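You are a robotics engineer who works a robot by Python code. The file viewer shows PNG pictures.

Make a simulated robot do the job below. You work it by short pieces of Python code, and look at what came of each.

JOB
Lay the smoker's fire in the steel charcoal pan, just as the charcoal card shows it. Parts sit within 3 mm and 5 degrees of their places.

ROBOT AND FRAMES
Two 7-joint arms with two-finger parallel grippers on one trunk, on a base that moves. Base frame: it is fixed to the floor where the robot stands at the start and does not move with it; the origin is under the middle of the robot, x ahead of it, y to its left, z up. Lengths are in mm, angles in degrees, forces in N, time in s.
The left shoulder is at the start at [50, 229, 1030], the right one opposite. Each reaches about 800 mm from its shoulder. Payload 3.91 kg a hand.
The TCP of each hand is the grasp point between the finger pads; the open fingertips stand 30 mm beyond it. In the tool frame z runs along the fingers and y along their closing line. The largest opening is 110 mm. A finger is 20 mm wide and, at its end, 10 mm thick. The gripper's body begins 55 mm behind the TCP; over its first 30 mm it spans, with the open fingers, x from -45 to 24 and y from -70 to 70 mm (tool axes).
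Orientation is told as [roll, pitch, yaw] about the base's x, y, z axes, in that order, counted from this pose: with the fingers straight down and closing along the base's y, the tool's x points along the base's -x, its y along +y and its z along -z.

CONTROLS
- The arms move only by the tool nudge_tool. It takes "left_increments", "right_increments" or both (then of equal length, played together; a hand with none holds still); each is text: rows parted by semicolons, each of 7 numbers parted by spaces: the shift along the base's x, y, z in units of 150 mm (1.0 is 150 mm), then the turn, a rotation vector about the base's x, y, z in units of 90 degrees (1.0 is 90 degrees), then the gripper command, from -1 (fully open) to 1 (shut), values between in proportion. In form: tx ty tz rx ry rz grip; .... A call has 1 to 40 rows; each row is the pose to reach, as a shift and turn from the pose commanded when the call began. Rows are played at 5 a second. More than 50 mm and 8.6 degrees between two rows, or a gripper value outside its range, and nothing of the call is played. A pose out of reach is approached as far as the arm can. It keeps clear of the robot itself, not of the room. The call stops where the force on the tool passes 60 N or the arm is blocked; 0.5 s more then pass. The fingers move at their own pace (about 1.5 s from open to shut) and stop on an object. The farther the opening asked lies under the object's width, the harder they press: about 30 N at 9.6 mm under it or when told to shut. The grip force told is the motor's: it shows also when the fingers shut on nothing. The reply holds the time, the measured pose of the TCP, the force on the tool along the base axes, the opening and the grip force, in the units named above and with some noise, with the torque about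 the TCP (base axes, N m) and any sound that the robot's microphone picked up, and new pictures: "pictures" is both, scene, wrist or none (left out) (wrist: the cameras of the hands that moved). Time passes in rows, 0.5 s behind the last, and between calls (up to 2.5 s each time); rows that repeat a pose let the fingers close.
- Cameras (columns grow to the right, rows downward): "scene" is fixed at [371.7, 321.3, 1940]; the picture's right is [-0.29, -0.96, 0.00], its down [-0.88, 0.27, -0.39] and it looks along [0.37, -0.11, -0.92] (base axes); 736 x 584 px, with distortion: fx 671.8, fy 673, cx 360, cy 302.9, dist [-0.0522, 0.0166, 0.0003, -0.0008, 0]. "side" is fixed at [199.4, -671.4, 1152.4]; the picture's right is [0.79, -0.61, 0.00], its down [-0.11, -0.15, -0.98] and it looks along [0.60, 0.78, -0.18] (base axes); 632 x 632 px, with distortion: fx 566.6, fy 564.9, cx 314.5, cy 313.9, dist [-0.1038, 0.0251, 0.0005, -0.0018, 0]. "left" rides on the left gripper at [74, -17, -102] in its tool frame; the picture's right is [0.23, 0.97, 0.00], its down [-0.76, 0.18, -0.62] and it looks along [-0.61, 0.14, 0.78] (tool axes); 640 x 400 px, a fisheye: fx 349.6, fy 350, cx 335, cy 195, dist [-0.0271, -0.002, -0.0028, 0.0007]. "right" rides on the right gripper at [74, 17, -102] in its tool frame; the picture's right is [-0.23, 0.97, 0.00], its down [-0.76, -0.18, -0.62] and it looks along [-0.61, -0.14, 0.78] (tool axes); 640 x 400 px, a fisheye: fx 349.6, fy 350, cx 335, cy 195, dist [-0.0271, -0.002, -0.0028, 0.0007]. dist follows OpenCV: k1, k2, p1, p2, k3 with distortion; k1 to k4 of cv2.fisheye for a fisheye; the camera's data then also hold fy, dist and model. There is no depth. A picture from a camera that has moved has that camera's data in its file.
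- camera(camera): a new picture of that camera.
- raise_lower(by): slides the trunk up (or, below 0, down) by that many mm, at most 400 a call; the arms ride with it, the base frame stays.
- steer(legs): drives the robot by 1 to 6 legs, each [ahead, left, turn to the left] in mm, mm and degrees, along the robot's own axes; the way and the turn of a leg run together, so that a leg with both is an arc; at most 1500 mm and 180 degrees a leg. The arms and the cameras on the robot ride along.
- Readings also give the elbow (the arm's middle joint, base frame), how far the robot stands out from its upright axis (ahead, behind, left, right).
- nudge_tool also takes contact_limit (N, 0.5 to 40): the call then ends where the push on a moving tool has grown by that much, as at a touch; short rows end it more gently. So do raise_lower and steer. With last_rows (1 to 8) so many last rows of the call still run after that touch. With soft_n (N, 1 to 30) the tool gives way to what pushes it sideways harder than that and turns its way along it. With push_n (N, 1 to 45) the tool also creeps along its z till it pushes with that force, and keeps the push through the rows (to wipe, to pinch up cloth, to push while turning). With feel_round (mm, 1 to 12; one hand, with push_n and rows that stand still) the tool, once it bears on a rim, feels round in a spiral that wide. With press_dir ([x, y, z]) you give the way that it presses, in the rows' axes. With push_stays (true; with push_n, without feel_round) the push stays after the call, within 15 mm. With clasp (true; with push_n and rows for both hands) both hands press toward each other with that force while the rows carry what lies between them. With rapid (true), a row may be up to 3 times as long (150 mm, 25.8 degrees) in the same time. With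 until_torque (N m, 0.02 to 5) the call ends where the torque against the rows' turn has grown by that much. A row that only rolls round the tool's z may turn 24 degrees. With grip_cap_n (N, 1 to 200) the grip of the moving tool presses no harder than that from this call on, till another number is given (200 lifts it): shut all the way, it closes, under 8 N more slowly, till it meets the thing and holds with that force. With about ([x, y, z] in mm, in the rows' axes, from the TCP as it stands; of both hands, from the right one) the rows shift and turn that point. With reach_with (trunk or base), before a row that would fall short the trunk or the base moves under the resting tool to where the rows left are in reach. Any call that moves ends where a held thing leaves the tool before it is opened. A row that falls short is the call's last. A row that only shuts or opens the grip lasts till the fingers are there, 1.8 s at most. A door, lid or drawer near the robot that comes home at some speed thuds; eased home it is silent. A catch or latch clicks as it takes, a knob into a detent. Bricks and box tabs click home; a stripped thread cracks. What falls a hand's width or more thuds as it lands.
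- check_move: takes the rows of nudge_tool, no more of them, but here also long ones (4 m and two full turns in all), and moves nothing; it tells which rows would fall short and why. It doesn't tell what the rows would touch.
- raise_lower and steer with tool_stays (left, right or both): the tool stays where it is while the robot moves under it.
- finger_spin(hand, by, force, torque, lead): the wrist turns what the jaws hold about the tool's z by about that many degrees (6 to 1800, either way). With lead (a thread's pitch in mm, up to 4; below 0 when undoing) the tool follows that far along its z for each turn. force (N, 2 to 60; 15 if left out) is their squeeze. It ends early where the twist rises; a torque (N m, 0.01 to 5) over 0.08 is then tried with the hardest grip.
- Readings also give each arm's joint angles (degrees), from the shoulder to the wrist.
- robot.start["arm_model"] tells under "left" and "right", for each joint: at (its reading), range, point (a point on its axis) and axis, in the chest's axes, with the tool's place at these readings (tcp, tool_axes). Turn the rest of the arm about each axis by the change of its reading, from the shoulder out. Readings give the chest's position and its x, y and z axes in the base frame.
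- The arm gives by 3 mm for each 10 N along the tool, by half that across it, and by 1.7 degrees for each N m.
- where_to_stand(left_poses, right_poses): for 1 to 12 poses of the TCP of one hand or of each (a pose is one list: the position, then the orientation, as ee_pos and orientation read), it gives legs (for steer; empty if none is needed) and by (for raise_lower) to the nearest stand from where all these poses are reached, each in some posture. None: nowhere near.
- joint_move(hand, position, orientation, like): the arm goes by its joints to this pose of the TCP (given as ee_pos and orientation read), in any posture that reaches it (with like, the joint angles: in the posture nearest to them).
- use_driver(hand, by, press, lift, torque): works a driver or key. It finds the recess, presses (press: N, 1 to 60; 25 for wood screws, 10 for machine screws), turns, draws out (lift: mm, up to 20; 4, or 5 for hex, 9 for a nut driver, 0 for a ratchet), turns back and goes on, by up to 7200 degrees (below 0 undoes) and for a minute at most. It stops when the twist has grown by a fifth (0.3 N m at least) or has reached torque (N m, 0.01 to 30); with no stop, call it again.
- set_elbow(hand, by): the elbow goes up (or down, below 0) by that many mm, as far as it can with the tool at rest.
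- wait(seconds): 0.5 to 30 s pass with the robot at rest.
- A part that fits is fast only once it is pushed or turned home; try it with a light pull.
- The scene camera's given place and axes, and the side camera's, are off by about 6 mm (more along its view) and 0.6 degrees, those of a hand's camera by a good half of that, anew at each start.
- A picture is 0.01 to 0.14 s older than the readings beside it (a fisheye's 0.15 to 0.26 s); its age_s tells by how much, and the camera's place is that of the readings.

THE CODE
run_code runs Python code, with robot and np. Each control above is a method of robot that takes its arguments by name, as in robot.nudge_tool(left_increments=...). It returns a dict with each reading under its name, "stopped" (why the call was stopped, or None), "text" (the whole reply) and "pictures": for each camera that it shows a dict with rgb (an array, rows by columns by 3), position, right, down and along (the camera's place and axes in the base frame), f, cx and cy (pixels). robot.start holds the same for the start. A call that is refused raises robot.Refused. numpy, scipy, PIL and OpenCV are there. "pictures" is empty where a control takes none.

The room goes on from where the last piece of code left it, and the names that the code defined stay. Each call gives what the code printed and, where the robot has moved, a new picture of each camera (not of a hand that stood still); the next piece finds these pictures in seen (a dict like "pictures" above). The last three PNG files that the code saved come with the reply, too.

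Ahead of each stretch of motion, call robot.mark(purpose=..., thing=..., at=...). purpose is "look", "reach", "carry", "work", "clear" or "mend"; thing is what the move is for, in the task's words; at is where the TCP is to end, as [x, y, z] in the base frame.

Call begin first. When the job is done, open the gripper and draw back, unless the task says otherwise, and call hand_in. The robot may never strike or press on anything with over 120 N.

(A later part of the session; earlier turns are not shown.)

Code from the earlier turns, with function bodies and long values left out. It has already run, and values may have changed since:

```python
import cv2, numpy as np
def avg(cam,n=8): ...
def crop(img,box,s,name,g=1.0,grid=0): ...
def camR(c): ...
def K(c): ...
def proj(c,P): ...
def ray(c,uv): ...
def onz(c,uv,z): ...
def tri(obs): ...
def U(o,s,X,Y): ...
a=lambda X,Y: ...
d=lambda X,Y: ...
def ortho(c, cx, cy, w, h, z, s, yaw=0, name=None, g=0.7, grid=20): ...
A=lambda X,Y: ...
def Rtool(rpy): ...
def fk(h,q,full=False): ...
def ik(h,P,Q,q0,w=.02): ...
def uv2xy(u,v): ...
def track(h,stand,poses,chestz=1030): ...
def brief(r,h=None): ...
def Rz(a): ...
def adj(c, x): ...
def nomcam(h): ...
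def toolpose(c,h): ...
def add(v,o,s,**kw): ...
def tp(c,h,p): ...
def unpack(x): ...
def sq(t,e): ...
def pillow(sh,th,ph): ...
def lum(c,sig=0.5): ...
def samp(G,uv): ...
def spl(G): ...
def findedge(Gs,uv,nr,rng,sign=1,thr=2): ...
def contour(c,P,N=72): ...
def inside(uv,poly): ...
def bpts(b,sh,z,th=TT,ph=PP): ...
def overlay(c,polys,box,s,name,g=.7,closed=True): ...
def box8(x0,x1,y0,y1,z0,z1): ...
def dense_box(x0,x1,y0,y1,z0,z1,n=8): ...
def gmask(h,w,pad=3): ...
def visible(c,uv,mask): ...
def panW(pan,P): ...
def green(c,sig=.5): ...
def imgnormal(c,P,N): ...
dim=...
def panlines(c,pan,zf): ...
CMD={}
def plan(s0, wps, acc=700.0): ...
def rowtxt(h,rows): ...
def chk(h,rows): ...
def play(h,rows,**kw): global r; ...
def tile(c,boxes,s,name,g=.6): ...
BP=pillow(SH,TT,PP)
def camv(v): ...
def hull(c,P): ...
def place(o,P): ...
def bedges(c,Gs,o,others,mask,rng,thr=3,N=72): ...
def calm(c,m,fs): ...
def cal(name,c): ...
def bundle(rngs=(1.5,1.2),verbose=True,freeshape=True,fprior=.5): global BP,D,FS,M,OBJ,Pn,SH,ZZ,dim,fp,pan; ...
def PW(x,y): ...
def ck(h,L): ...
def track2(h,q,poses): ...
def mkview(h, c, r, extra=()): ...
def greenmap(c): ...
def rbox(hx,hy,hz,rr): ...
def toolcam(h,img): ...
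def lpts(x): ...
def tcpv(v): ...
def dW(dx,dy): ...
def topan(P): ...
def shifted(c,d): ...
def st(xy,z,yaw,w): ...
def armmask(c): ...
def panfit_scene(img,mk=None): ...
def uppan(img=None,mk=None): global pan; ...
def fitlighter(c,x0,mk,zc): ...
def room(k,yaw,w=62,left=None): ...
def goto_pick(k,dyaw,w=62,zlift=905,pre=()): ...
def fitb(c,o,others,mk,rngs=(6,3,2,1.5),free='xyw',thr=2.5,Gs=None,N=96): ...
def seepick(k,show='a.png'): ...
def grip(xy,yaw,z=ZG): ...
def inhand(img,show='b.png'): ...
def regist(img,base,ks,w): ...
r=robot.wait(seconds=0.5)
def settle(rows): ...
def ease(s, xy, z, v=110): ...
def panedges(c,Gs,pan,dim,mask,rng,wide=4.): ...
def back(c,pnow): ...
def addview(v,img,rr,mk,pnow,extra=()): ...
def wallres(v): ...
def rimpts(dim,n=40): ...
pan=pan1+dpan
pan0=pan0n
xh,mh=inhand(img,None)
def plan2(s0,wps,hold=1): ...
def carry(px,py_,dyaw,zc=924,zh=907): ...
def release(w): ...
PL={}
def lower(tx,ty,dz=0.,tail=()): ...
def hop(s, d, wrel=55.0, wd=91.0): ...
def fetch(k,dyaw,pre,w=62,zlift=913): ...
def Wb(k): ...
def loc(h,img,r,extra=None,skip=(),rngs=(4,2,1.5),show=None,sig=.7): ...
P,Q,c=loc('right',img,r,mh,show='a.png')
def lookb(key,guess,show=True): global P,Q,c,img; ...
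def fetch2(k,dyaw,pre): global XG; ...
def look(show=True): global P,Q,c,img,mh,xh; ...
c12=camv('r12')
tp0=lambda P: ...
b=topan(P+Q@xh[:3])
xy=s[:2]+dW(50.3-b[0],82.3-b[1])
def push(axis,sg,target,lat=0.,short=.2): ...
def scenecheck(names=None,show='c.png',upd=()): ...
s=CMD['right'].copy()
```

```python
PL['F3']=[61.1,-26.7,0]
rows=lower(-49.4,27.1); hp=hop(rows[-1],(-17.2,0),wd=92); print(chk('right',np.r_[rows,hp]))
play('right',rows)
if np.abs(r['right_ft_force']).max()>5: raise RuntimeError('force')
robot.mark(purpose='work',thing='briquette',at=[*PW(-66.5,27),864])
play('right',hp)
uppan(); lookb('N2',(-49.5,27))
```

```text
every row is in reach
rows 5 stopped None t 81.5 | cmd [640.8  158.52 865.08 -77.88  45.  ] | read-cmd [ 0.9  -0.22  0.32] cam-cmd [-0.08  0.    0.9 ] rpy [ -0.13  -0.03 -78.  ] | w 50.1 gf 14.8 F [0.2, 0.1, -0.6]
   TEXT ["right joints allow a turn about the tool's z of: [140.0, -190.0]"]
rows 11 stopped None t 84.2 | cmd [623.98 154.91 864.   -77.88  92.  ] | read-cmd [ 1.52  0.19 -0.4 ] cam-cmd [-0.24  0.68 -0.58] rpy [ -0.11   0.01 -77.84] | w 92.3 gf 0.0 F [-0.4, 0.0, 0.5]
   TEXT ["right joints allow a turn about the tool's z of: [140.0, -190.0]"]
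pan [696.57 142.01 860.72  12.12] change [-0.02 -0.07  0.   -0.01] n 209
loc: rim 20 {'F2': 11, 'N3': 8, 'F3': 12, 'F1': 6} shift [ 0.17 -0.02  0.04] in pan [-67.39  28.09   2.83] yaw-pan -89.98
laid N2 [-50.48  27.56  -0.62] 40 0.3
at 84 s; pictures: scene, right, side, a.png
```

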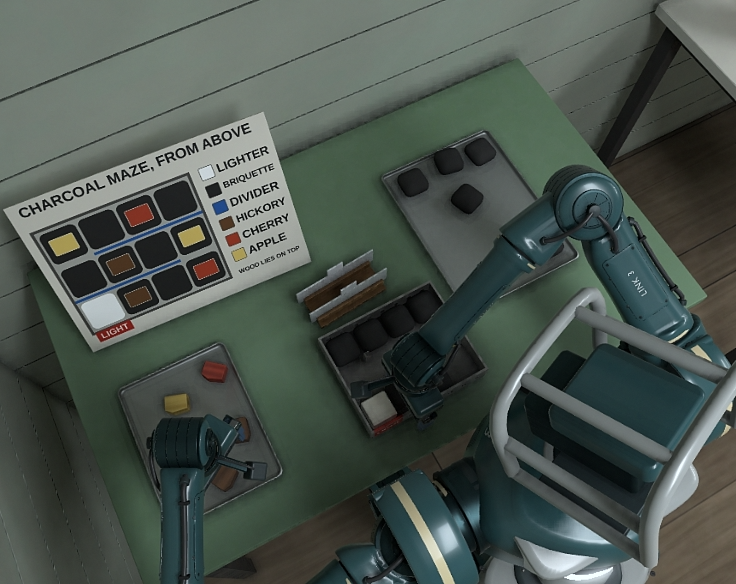

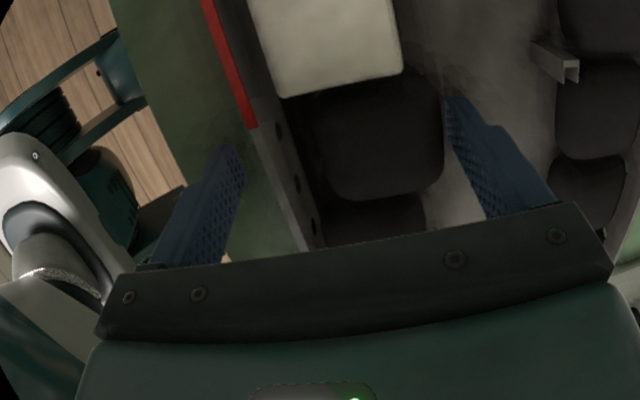

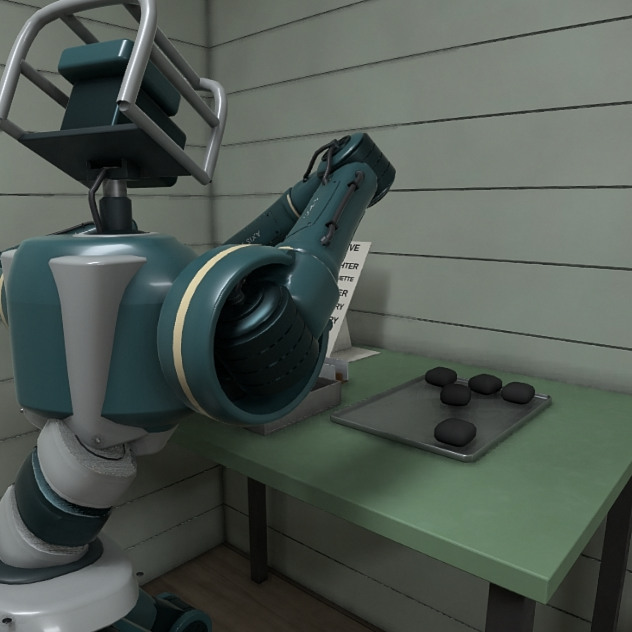

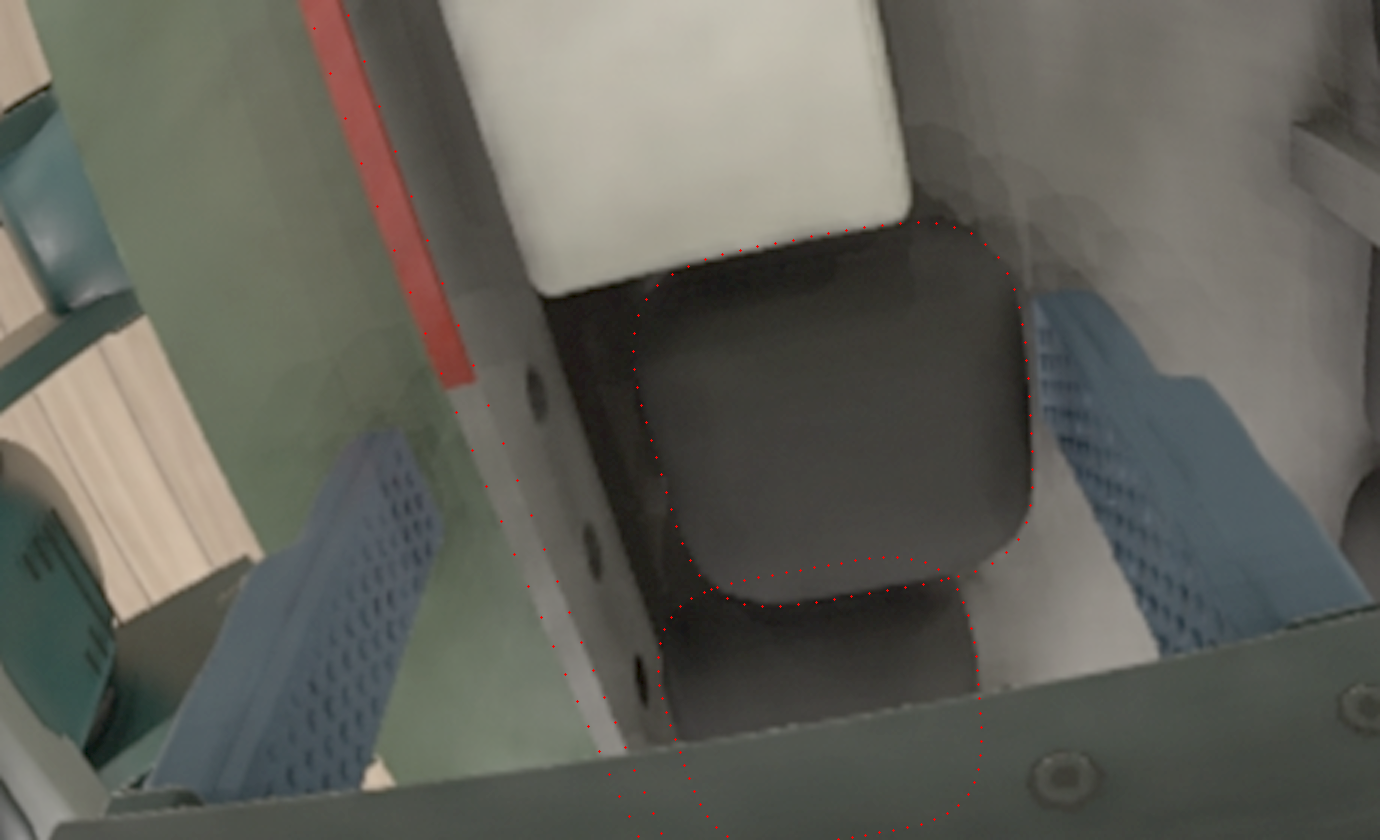

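```python
push(0,-1,-61.6)
PL['N2']=[-61.5,27.4,0]
s=CMD['right'].copy(); s[4]=66.4
fetch2('k',-90,[s])
scenecheck(upd=['N2'])
carry(-51,-82.2,-90); look()
```

```text
push: shift 0.0 w 63.4
rows 3 stopped None t 85.4 | cmd [623.98 154.91 864.   -77.88  63.37] | read-cmd [ 1.72  0.09 -0.2 ] cam-cmd [-0.07  0.49 -0.38] rpy [ -0.12   0.01 -77.85] | w 63.1 gf 0.1 F [0.9, 0.2, -0.7]
   TEXT ["right joints allow a turn about the tool's z of: [140.0, -190.0]"]
rows 17 stopped None t 89.6 | cmd [ 825.48 -187.85  865.8   -77.17   45.  ] | read-cmd [1.42 0.95 1.5 ] cam-cmd [1.37 1.51 1.56] rpy [  0.02   0.02 -77.4 ] | w 50.4 gf 15.0 F [0.3, -0.6, -0.6]
   TEXT ["right joints allow a turn about the tool's z of: [210.0, -130.0]"]
in hand [-0.06 -0.02 28.18 -0.35 -0.08  0.01] 87 0.22
pan [696.63 142.03 860.72  12.13] change [0.05 0.01 0.   0.01] n 271
 scene F2 [60.96 27.42] yaw 0.1 54 0.11
 scene F4 [ 62.22 -80.27] yaw 0.0 47 0.2
 scene N3 [-60.94 -27.26] yaw -0.3 49 0.1
 scene F3 [ 60.98 -26.85] yaw -0.1 53 0.13
 scene F1 [61.39 81.76] yaw 0.1 46 0.19
 scene N2 [-61.25  27.45] yaw 0.1 27 0.03
rows 12 stopped None t 92.1 | cmd [664.04  50.95 907.   -77.87  45.  ] | read-cmd [ 1.76 -0.35  1.4 ] cam-cmd [1.   1.33 0.34] rpy [ -0.05  -0.25 -77.92] | w 50.4 gf 15.2 F [0.4, -0.3, -0.8]
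   TEXT ["right joints allow a turn about the tool's z of: [220.0, -190.0]"]
in hand [ 0.15 -0.08 27.87 -0.43 -0.41 -0.21] 79 0.2
loc: rim 78 {'F4': 23, 'N3': 11} shift [0.04 0.27 1.42] in pan [-49.45 -81.75  48.57] yaw-pan -90.04
briquette [-49.48 -81.92  20.39]
at 92 s; pictures: scene, right, side, c.png, a.png
```

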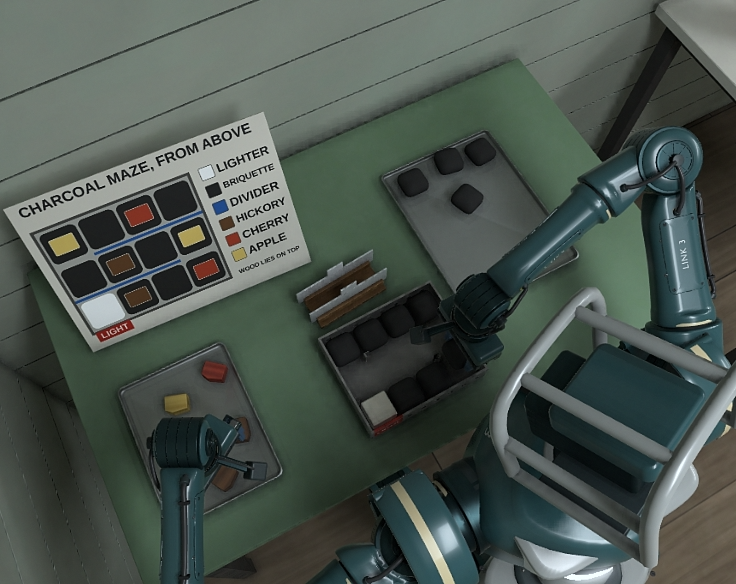

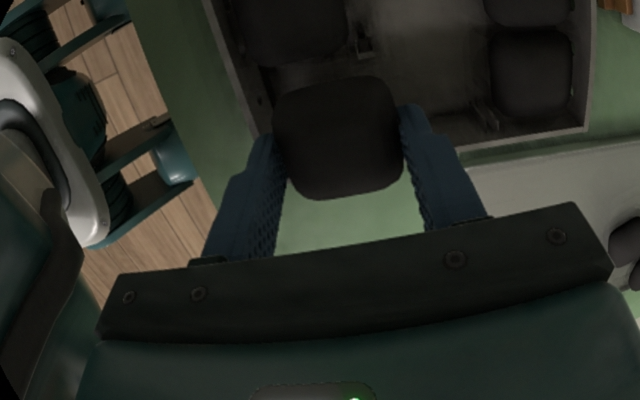

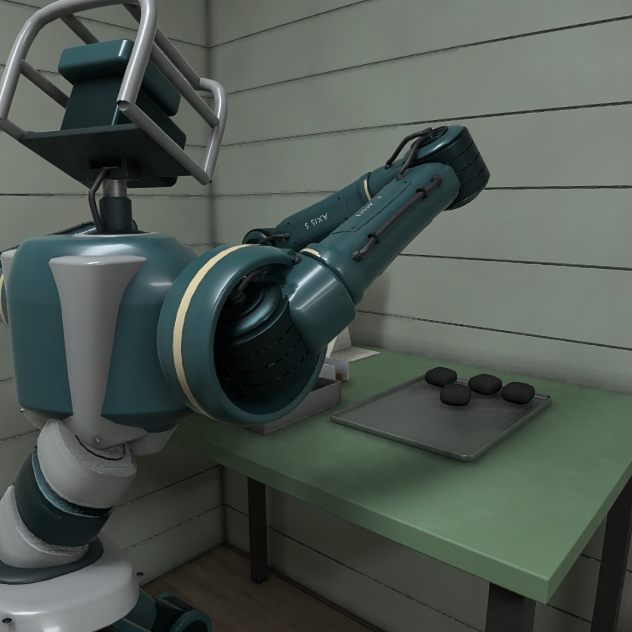

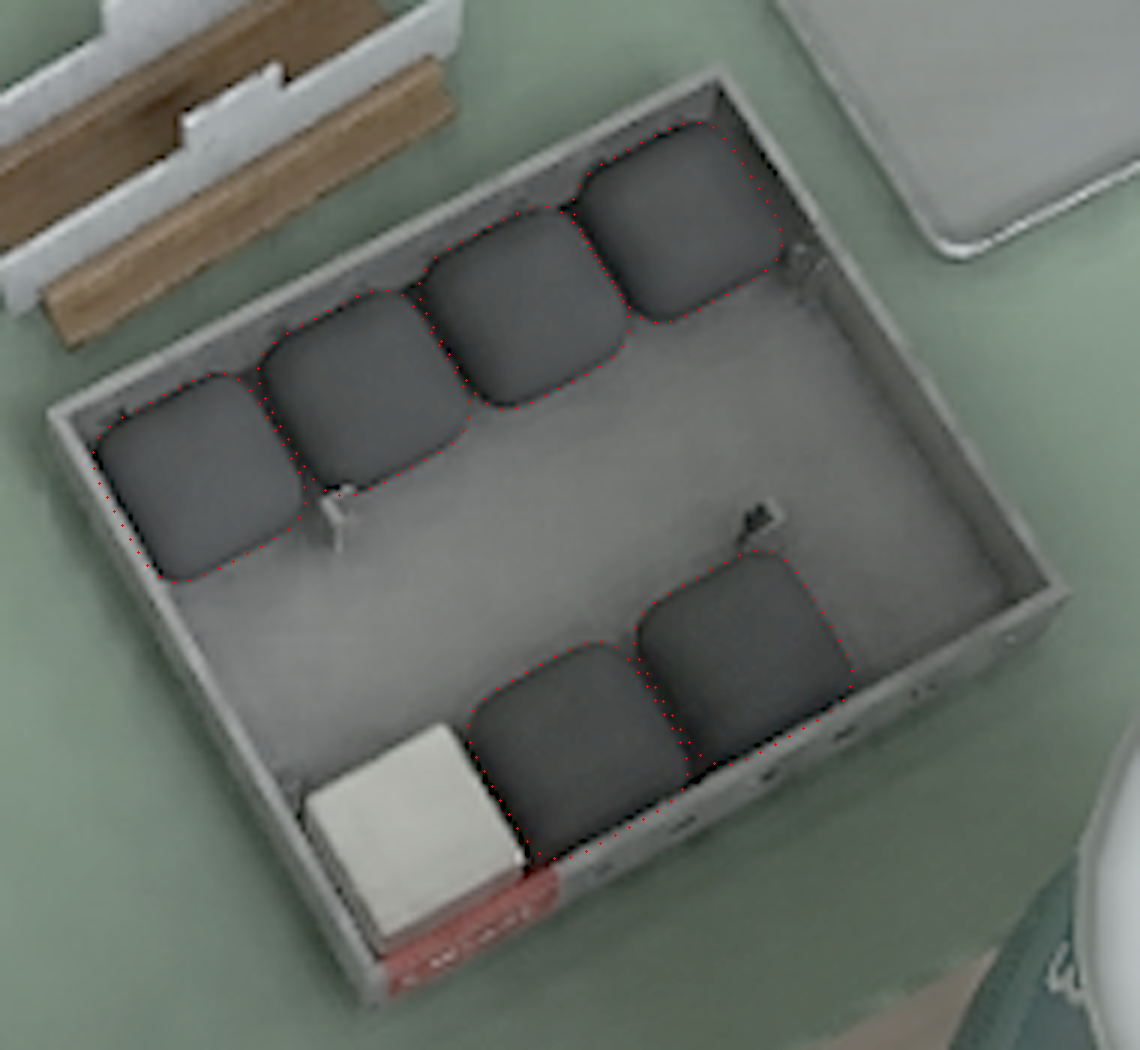

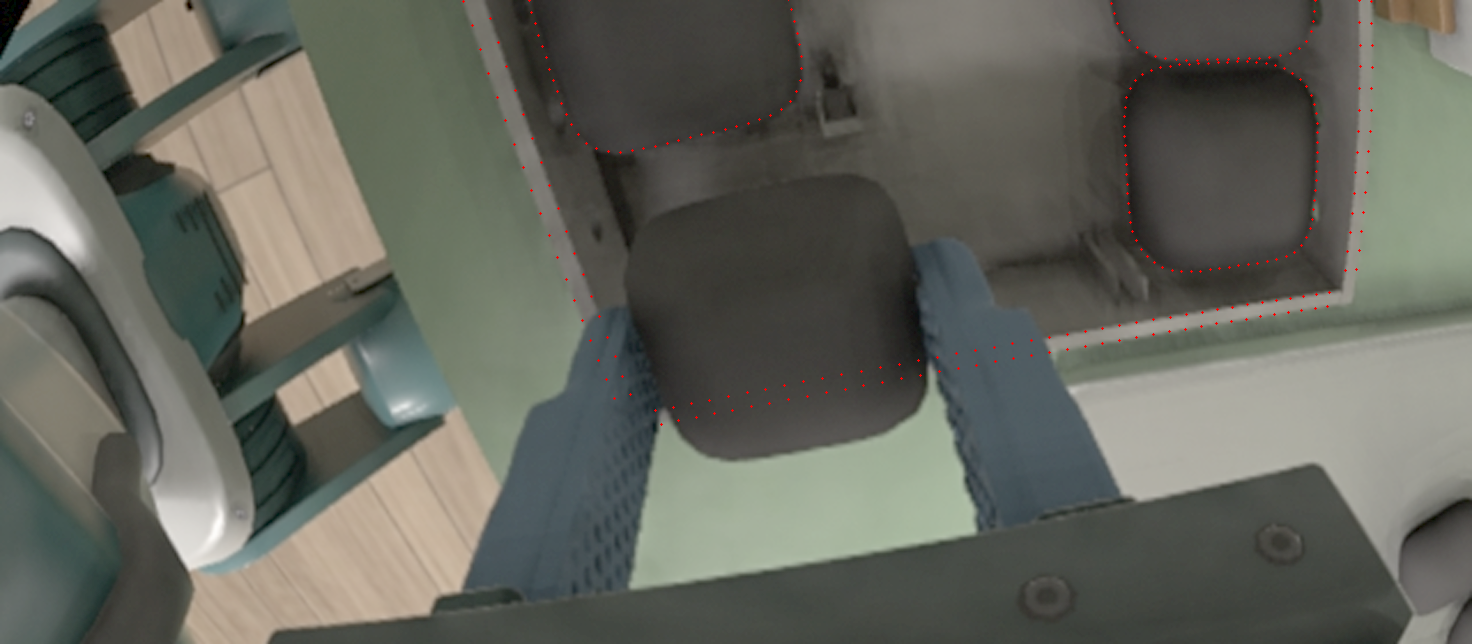

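```python
b=topan(P+Q@xh[:3]); s=CMD['right']; xy=s[:2]+dW(-49.9-b[0],-82.5-b[1])
play('right',[st(xy,901,s[3],s[4]),st(xy,896,s[3],s[4]),st(xy,895,s[3],s[4]),st(xy,895,s[3],s[4])]); look(False)
b=topan(P+Q@xh[:3])
if abs(b[1]+82.4)>.9 or abs(b[0]+50)>1.3: raise RuntimeError('check')
rows=lower(-50.1,-82.5,dz=.5); hp=hop(rows[-1],(-16.5,0),wd=91)
play('right',rows)
if np.abs(r['right_ft_force']).max()>5: raise RuntimeError('force')
robot.mark(purpose='work',thing='briquette',at=[*PW(-66.5,-82),864])
play('right',hp)
uppan(); lookb('N4',(-50.2,-82.4))
```

```text
rows 4 stopped None t 93.1 | cmd [663.75  50.29 895.   -77.87  45.  ] | read-cmd [0.55 0.51 1.7 ] cam-cmd [0.55 1.05 0.43] rpy [  0.1   -0.13 -77.89] | w 50.4 gf 14.9 F [0.6, -0.2, -1.1]
   TEXT ["right joints allow a turn about the tool's z of: [220.0, -190.0]"]
in hand [ 0.23 -0.06 27.67 -0.52 -0.03 -0.34] 79 0.22
loc: rim 68 {'F4': 23, 'N3': 7, 'F3': 5} shift [ 0.07 -0.39 -0.84] in pan [-50.73 -82.53  34.51] yaw-pan -90.02
briquette [-50.72 -82.66   6.33]
rows 4 stopped None t 94.1 | cmd [664.32  50.58 867.86 -77.87  45.  ] | read-cmd [1.28 0.52 0.34] cam-cmd [ 0.99 -0.02  0.93] rpy [  0.06  -0.16 -77.83] | w 50.4 gf 15.1 F [0.5, -0.5, -0.3]
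   TEXT ["right joints allow a turn about the tool's z of: [220.0, -190.0]"]
rows 11 stopped None t 96.7 | cmd [648.19  47.12 864.   -77.87  91.  ] | read-cmd [0.41 0.18 0.3 ] cam-cmd [0.21 1.11 0.93] rpy [ -0.06  -0.16 -77.84] | w 91.4 gf 0.2 F [0.8, 0.4, 0.0]
   TEXT ["right joints allow a turn about the tool's z of: [210.0, -190.0]"]
pan [696.62 142.05 860.72  12.07] change [-0.01  0.03  0.   -0.06] n 224
loc: rim 85 {'F4': 14, 'N3': 7} shift [ 0.25 -1.02 -0.67] in pan [-66.75 -83.19   3.22] yaw-pan -89.94
laid N4 [-49.12 -81.84  -4.95] 16 0.31
at 97 s; pictures: scene, right, side, a.png
```

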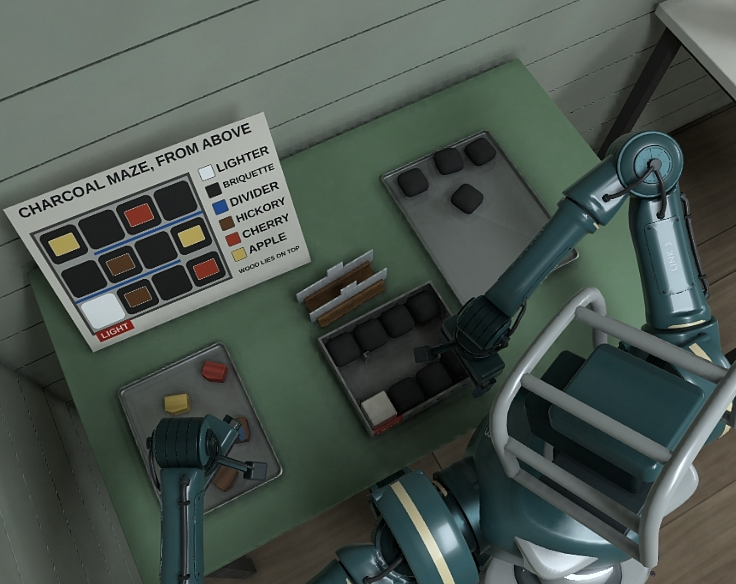

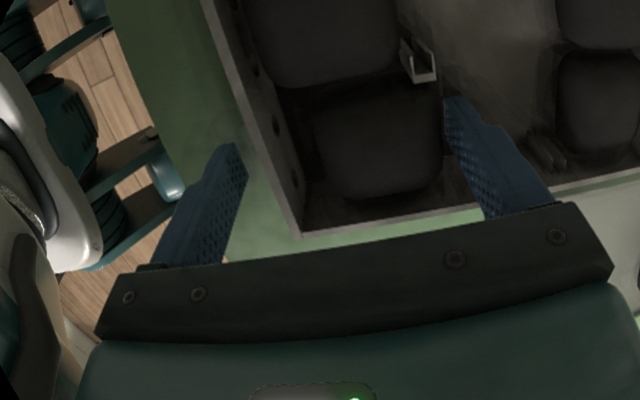

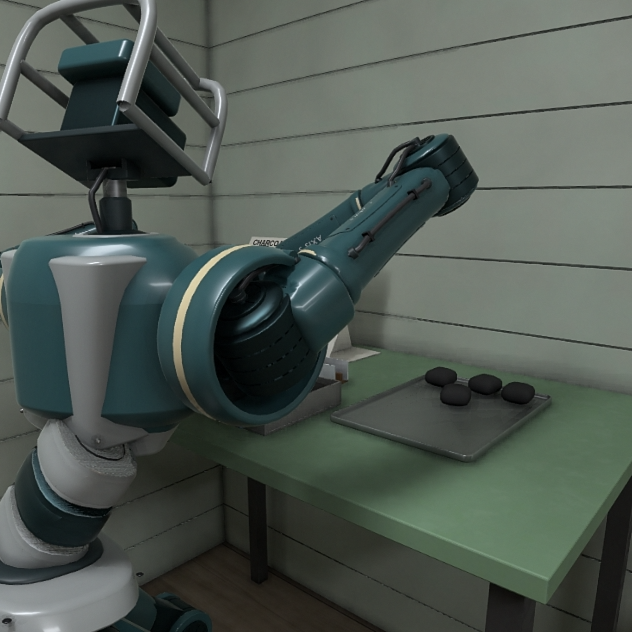

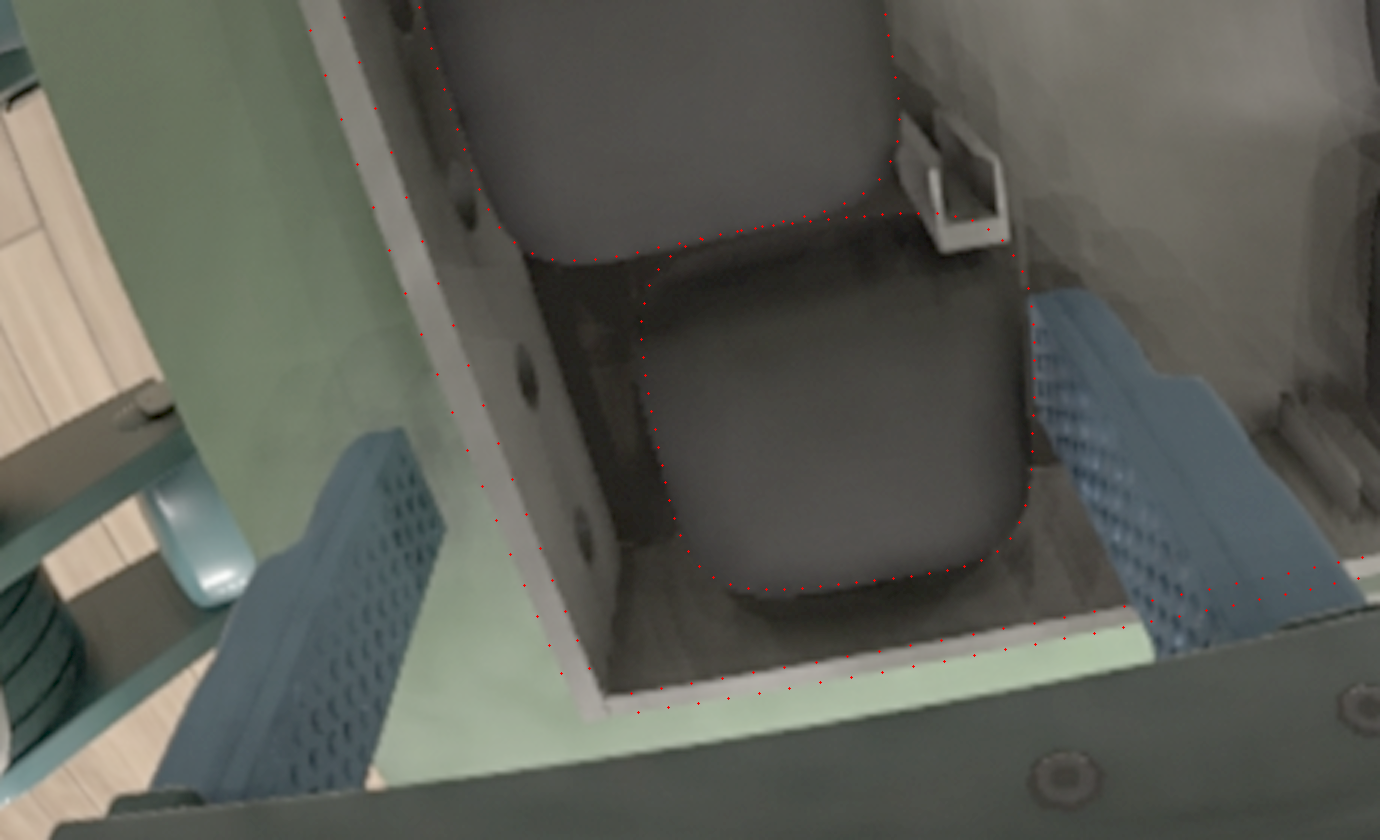

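```python
push(0,-1,-61.7,lat=1.3)
PL['N4']=[-61.5,-81.7,0]
s=CMD['right'].copy(); s[4]=66
fetch2('e',-90,[s])
scenecheck(upd=['N4'])
carry(0,27,0); look()
```

```text
push: shift 0.0 w 61.9
rows 3 stopped None t 97.8 | cmd [647.92  48.39 864.   -77.87  61.9 ] | read-cmd [1.78 0.61 0.1 ] cam-cmd [-0.41  0.54 -1.13] rpy [ -0.05  -0.04 -77.96] | w 62.1 gf 0.1 F [0.0, -0.6, 0.7]
   TEXT ["right joints allow a turn about the tool's z of: [210.0, -190.0]"]
rows 15 stopped None t 101.6 | cmd [961.28 -79.93 865.8  -58.49  45.  ] | read-cmd [1.22 0.43 0.1 ] cam-cmd [0.14 0.78 0.38] rpy [  0.16  -0.1  -58.89] | w 50.2 gf 15.4 F [0.1, 0.8, 0.1]
   TEXT ["right joints allow a turn about the tool's z of: [250.0, -100.0]"]
in hand [ 0.18 -0.04 26.51 -0.74 -0.02 -0.13] 85 0.2
pan [696.65 142.1  860.72  12.11] change [0.03 0.04 0.   0.04] n 268
 scene F2 [60.92 27.41] yaw -0.1 56 0.12
 scene F4 [ 62.15 -80.61] yaw -0.1 48 0.18
 scene N3 [-60.98 -27.57] yaw -0.2 31 0.09
 scene F3 [ 60.94 -26.76] yaw -0.0 54 0.11
 scene F1 [61.32 81.41] yaw 0.3 46 0.18
 scene N2 [-61.36  27.42] yaw 0.2 29 0.07
 scene N4 [-60.81 -82.7 ] yaw -0.6 35 0.1
rows 15 stopped None t 104.8 | cmd [690.98 168.5  907.    12.11  45.  ] | read-cmd [1.92 2.4  0.1 ] cam-cmd [ 1.29  1.87 -1.46] rpy [-0.02  0.29 11.69] | w 50.2 gf 15.2 F [-0.6, -0.4, -0.6]
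   TEXT ["right joints allow a turn about the tool's z of: [270.0, -90.0]"]
in hand [ 0.22 -0.05 26.37 -0.88 -0.56 -0.53] 57 0.2
loc: rim 124 {'F2': 12, 'F4': 8, 'N3': 10, 'F3': 6, 'F1': 13, 'N2': 15, 'N4': 9} shift [-0.31 -1.1   0.24] in pan [ 1.49 27.75 45.85] yaw-pan -0.37
briquette [ 1.14 27.73 19.34]
at 105 s; pictures: scene, right, side, c.png, a.png
```

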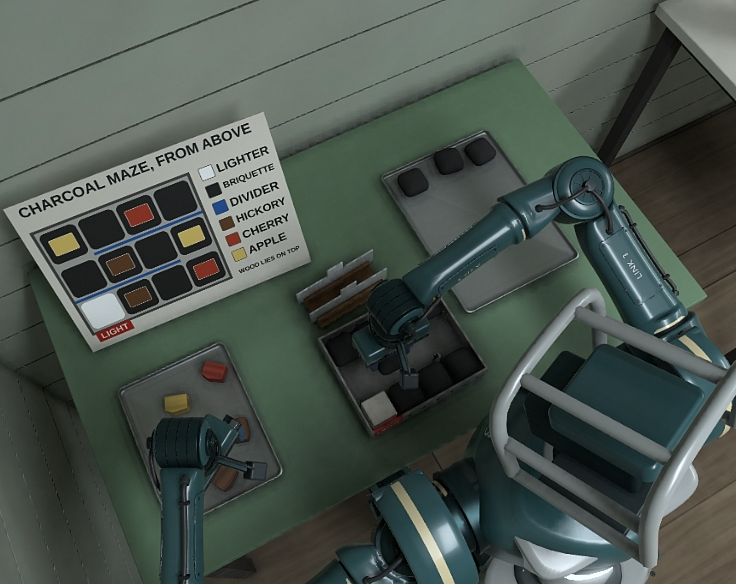

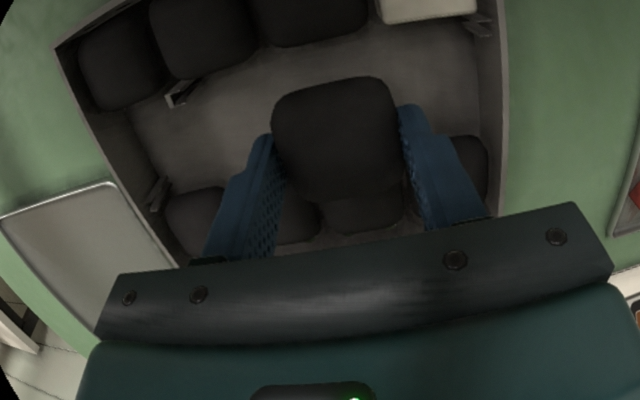

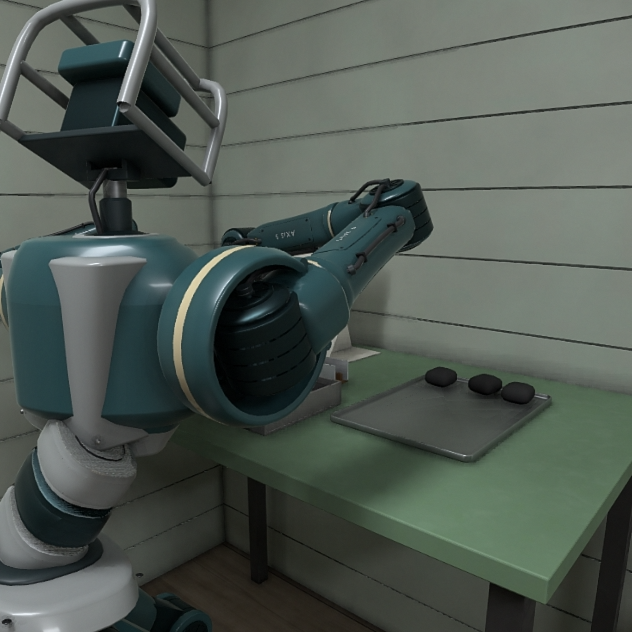

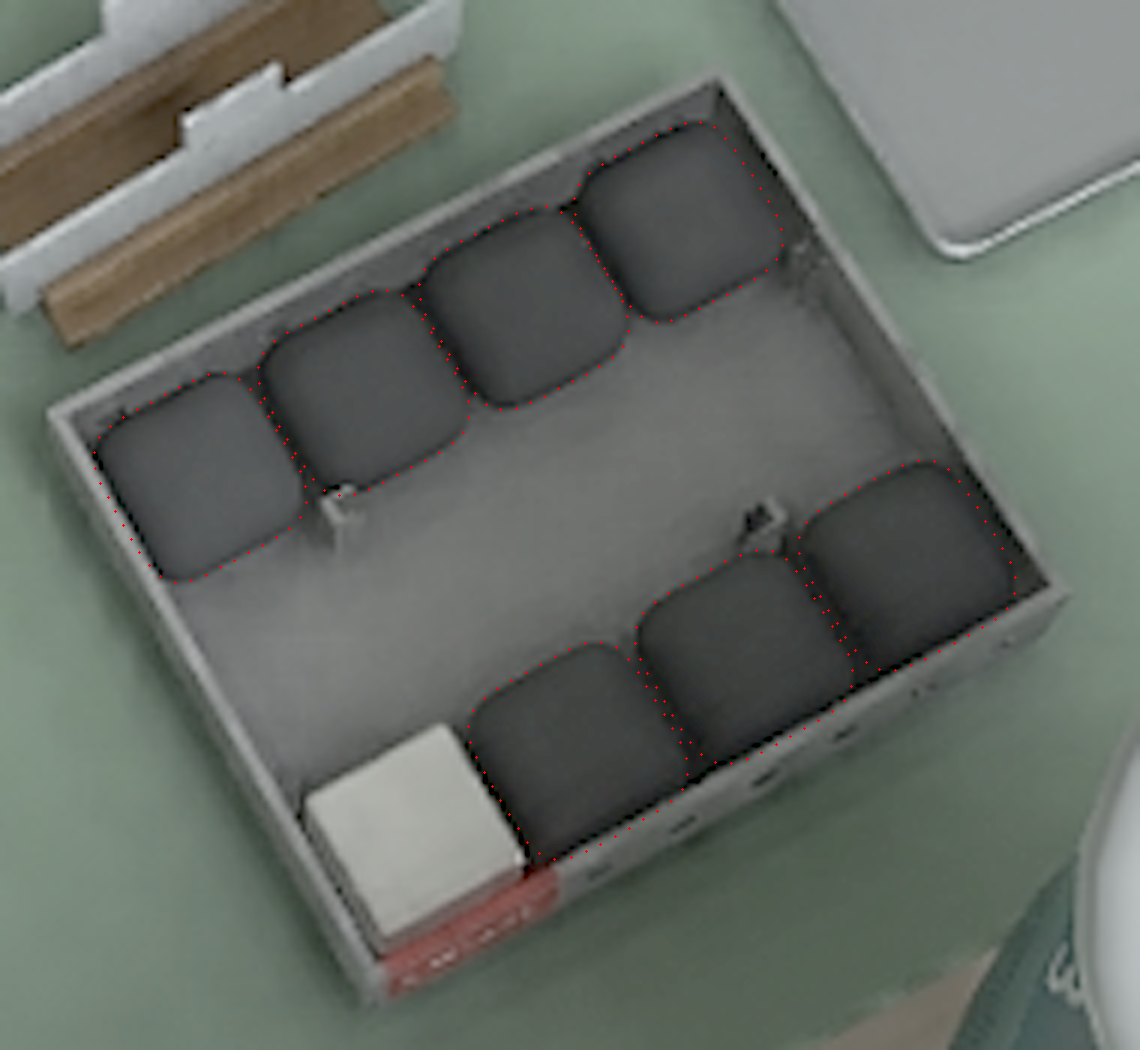

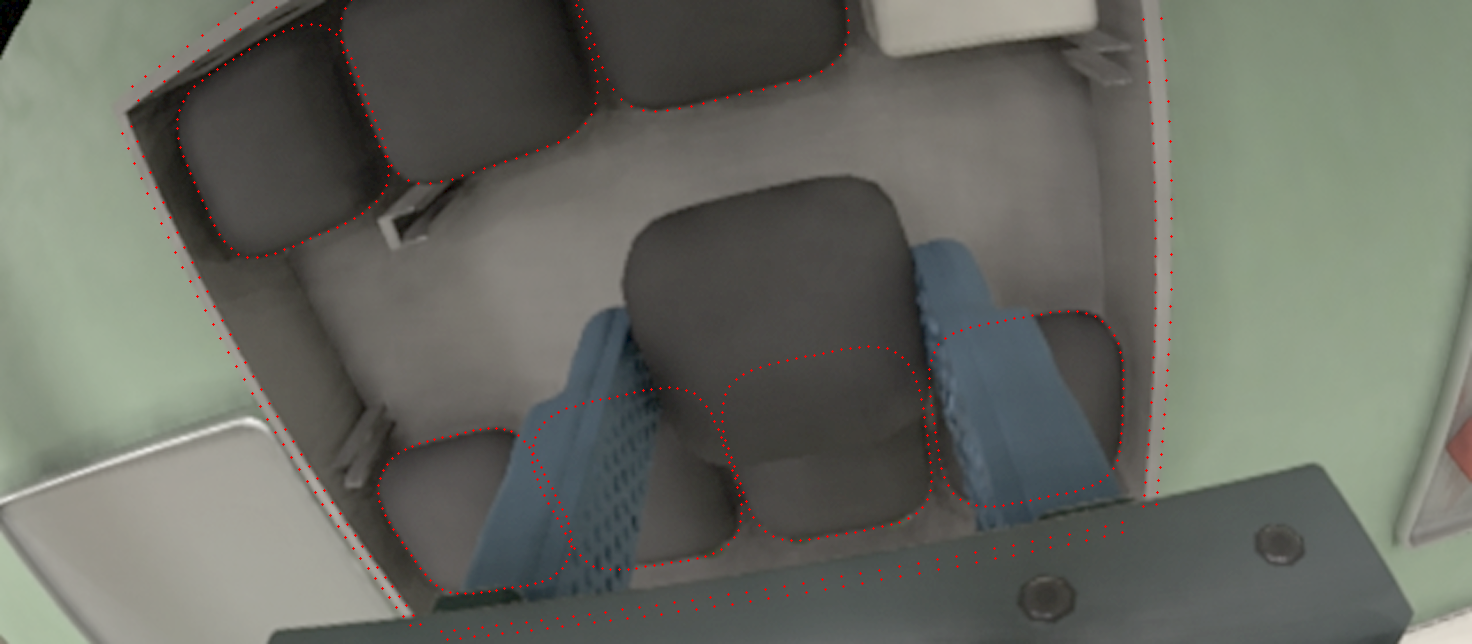

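```python
play('right',lower(0,27))
if np.abs(r['right_ft_force']).max()>5: raise RuntimeError('force')
PL['M2']=[0,27,0]
s=CMD['right'].copy(); s[4]=62
fetch2('a',-90,[s])
scenecheck(upd=['M2'])
carry(0,-81,-90); look()
```

```text
rows 4 stopped None t 105.8 | cmd [690.02 167.55 867.19  12.11  45.  ] | read-cmd [ 0.78 -1.05  0.11] cam-cmd [ 0.13 -0.73  0.83] rpy [-0.02  0.3  11.73] | w 50.2 gf 15.5 F [-0.3, -0.6, -0.9]
   TEXT ["right joints allow a turn about the tool's z of: [250.0, -90.0]"]
rows 19 stopped None t 110.4 | cmd [1026.09    7.7   865.8   -80.07   45.  ] | read-cmd [ 1.11 -0.5  -0.2 ] cam-cmd [ 0.88 -0.03  0.59] rpy [  0.16   0.05 -80.11] | w 50.2 gf 15.3 F [1.2, -0.3, 0.2]
   TEXT ["right joints allow a turn about the tool's z of: [230.0, -110.0]"]
in hand [ 1.26  0.05 26.38 -0.49 -0.4   0.16] 81 0.18
pan [696.65 142.1  860.72  12.12] change [-0.   -0.    0.    0.01] n 271
 scene F2 [60.95 27.5 ] yaw 0.2 55 0.11
 scene F4 [ 62.11 -80.34] yaw 0.5 46 0.19
 scene N3 [-61.   -27.73] yaw -0.4 30 0.07
 scene F3 [ 60.96 -26.95] yaw -0.0 54 0.1
 scene F1 [61.33 81.48] yaw 0.1 46 0.2
 scene N2 [-61.18  27.49] yaw 0.4 28 0.07
 scene N4 [-60.77 -82.76] yaw -0.5 33 0.09
 scene M2 [-1.01 26.49] yaw 0.0 95 0.11
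rows 13 stopped None t 113.2 | cmd [713.66  62.9  907.   -77.88  45.  ] | read-cmd [-1.76  0.4   0.3 ] cam-cmd [-1.61 -0.11 -0.05] rpy [ -0.2   -0.15 -77.99] | w 50.2 gf 14.9 F [0.6, 0.6, -0.7]
   TEXT ["right joints allow a turn about the tool's z of: [230.0, -180.0]"]
in hand [ 1.42  0.08 26.06 -0.34 -0.08 -0.19] 66 0.19
loc: rim 80 {'F4': 13, 'F3': 6, 'N4': 5} shift [ 0.86 -0.56 -0.05] in pan [ -0.9  -81.23  46.36] yaw-pan -90.12
briquette [ -0.94 -80.04  19.97]
at 113 s; pictures: scene, right, side, c.png, a.png
```

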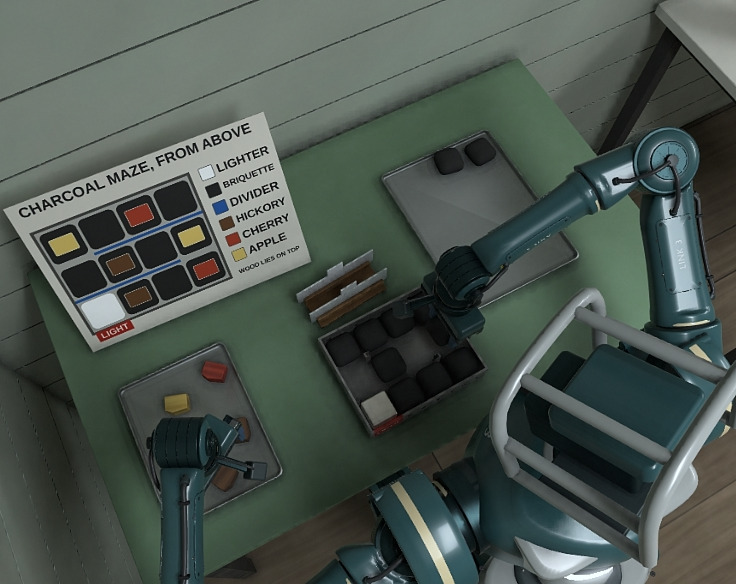

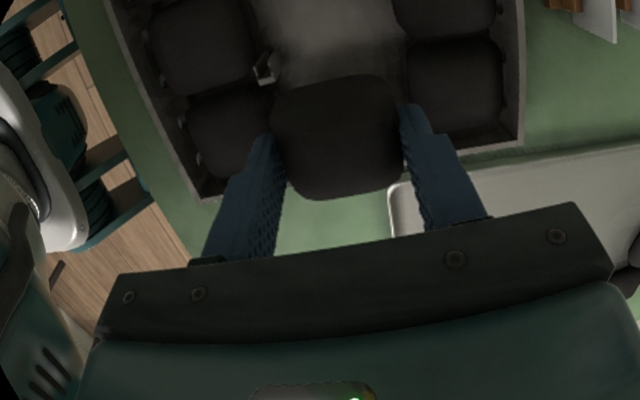

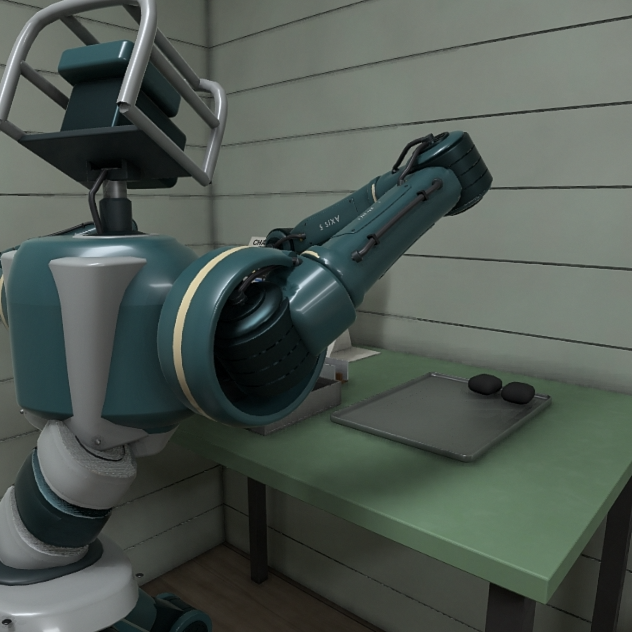

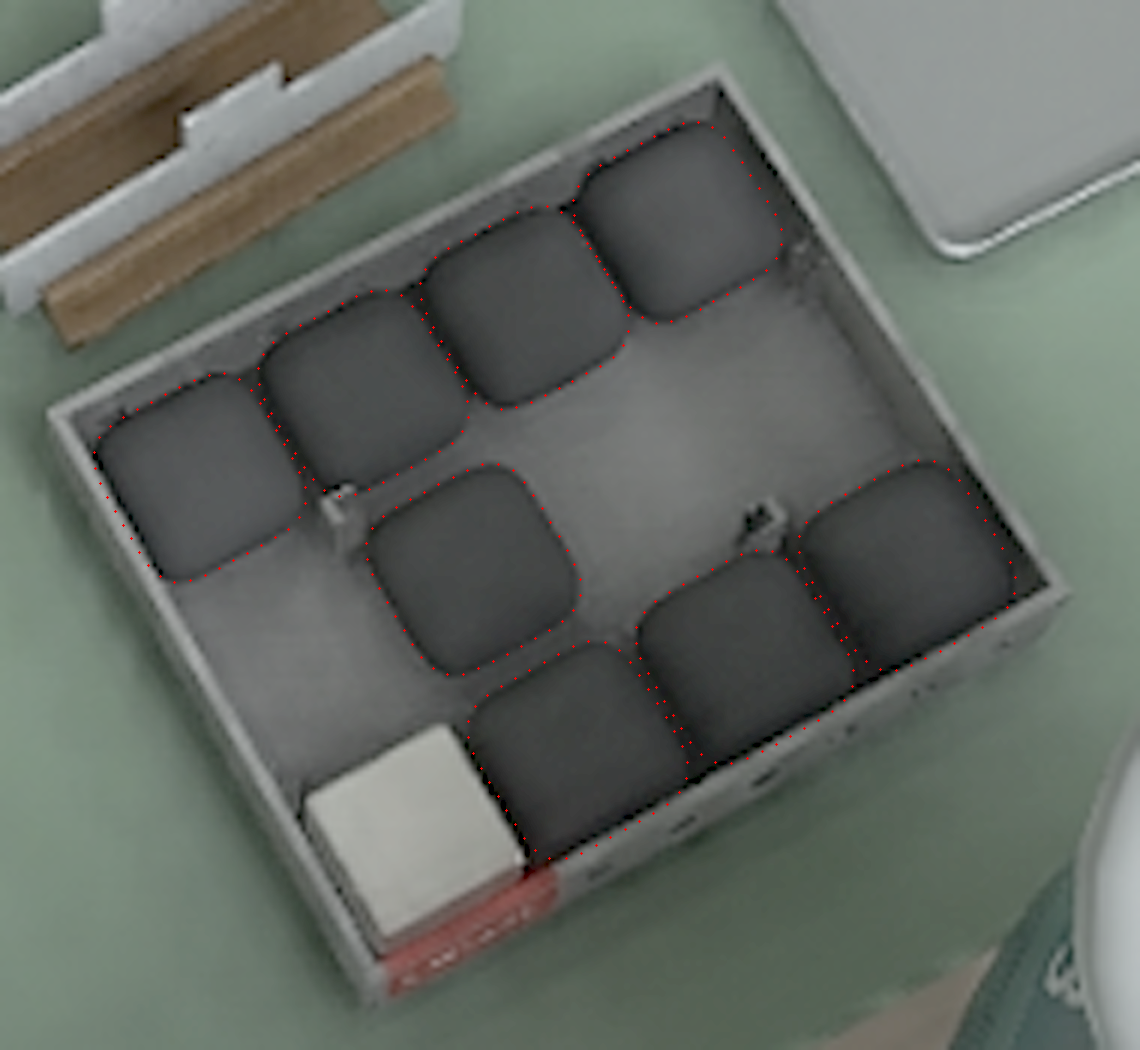

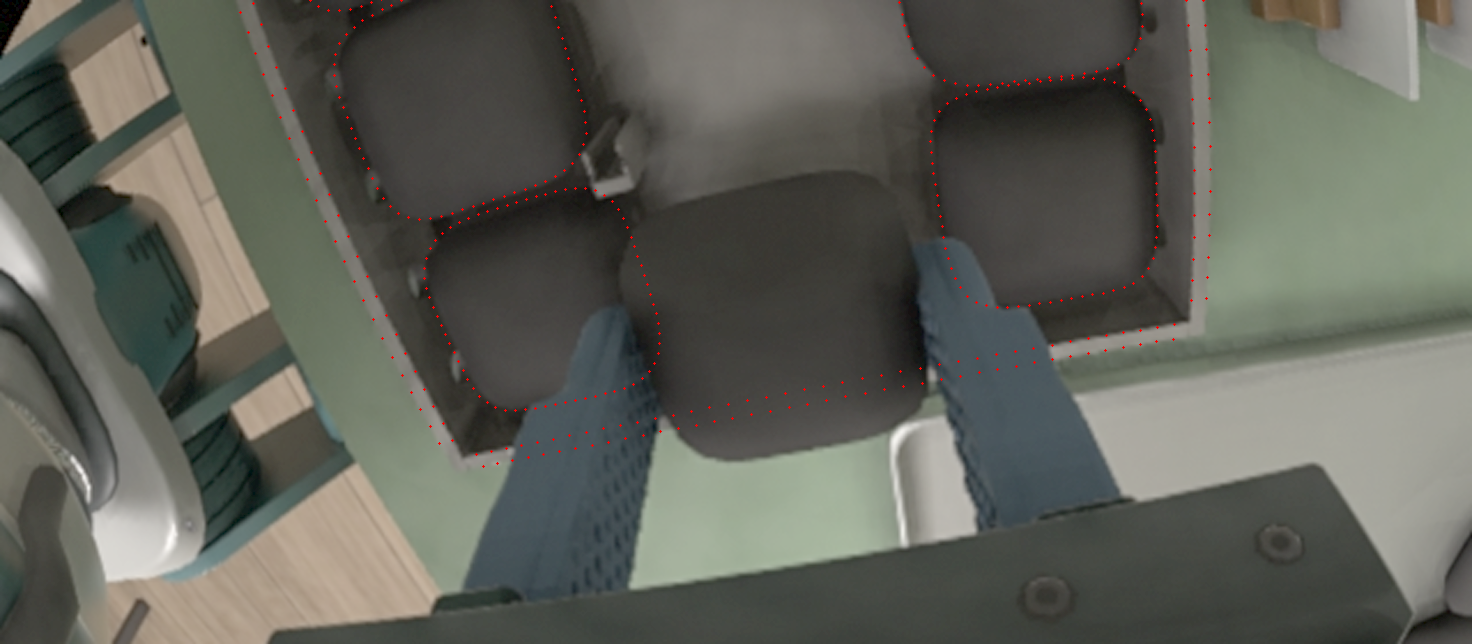

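```python
def lowmid(tx,ty,zt=878.3):
    b=topan(P+Q@xh[:3]); s=CMD['right']; xy=s[:2]+dW(tx-b[0],ty-b[1]); return settle(ease(s,xy,s[2]-(P[2]-zt),v=90))
play('right',lowmid(.3,-81)); look()
```

```text
rows 4 stopped None t 114.2 | cmd [715.07  62.22 878.23 -77.88  45.  ] | read-cmd [ 1.13 -0.12 -0.53] cam-cmd [-0.76  1.   -1.09] rpy [ -0.18  -0.14 -77.97] | w 50.2 gf 14.4 F [-0.4, 0.0, -0.4]
   TEXT ["right joints allow a turn about the tool's z of: [230.0, -180.0]"]
in hand [ 3.38  0.88 19.98  0.18 -0.22  0.32] 56 0.24
!! in-hand differs
loc: rim 96 {'F4': 12, 'F3': 6} shift [ 0.13 -0.58  2.61] in pan [  1.51 -82.17  19.31] yaw-pan -90.11
briquette [  1.48 -81.    -7.07]
at 114 s; pictures: scene, right, side, a.png
```

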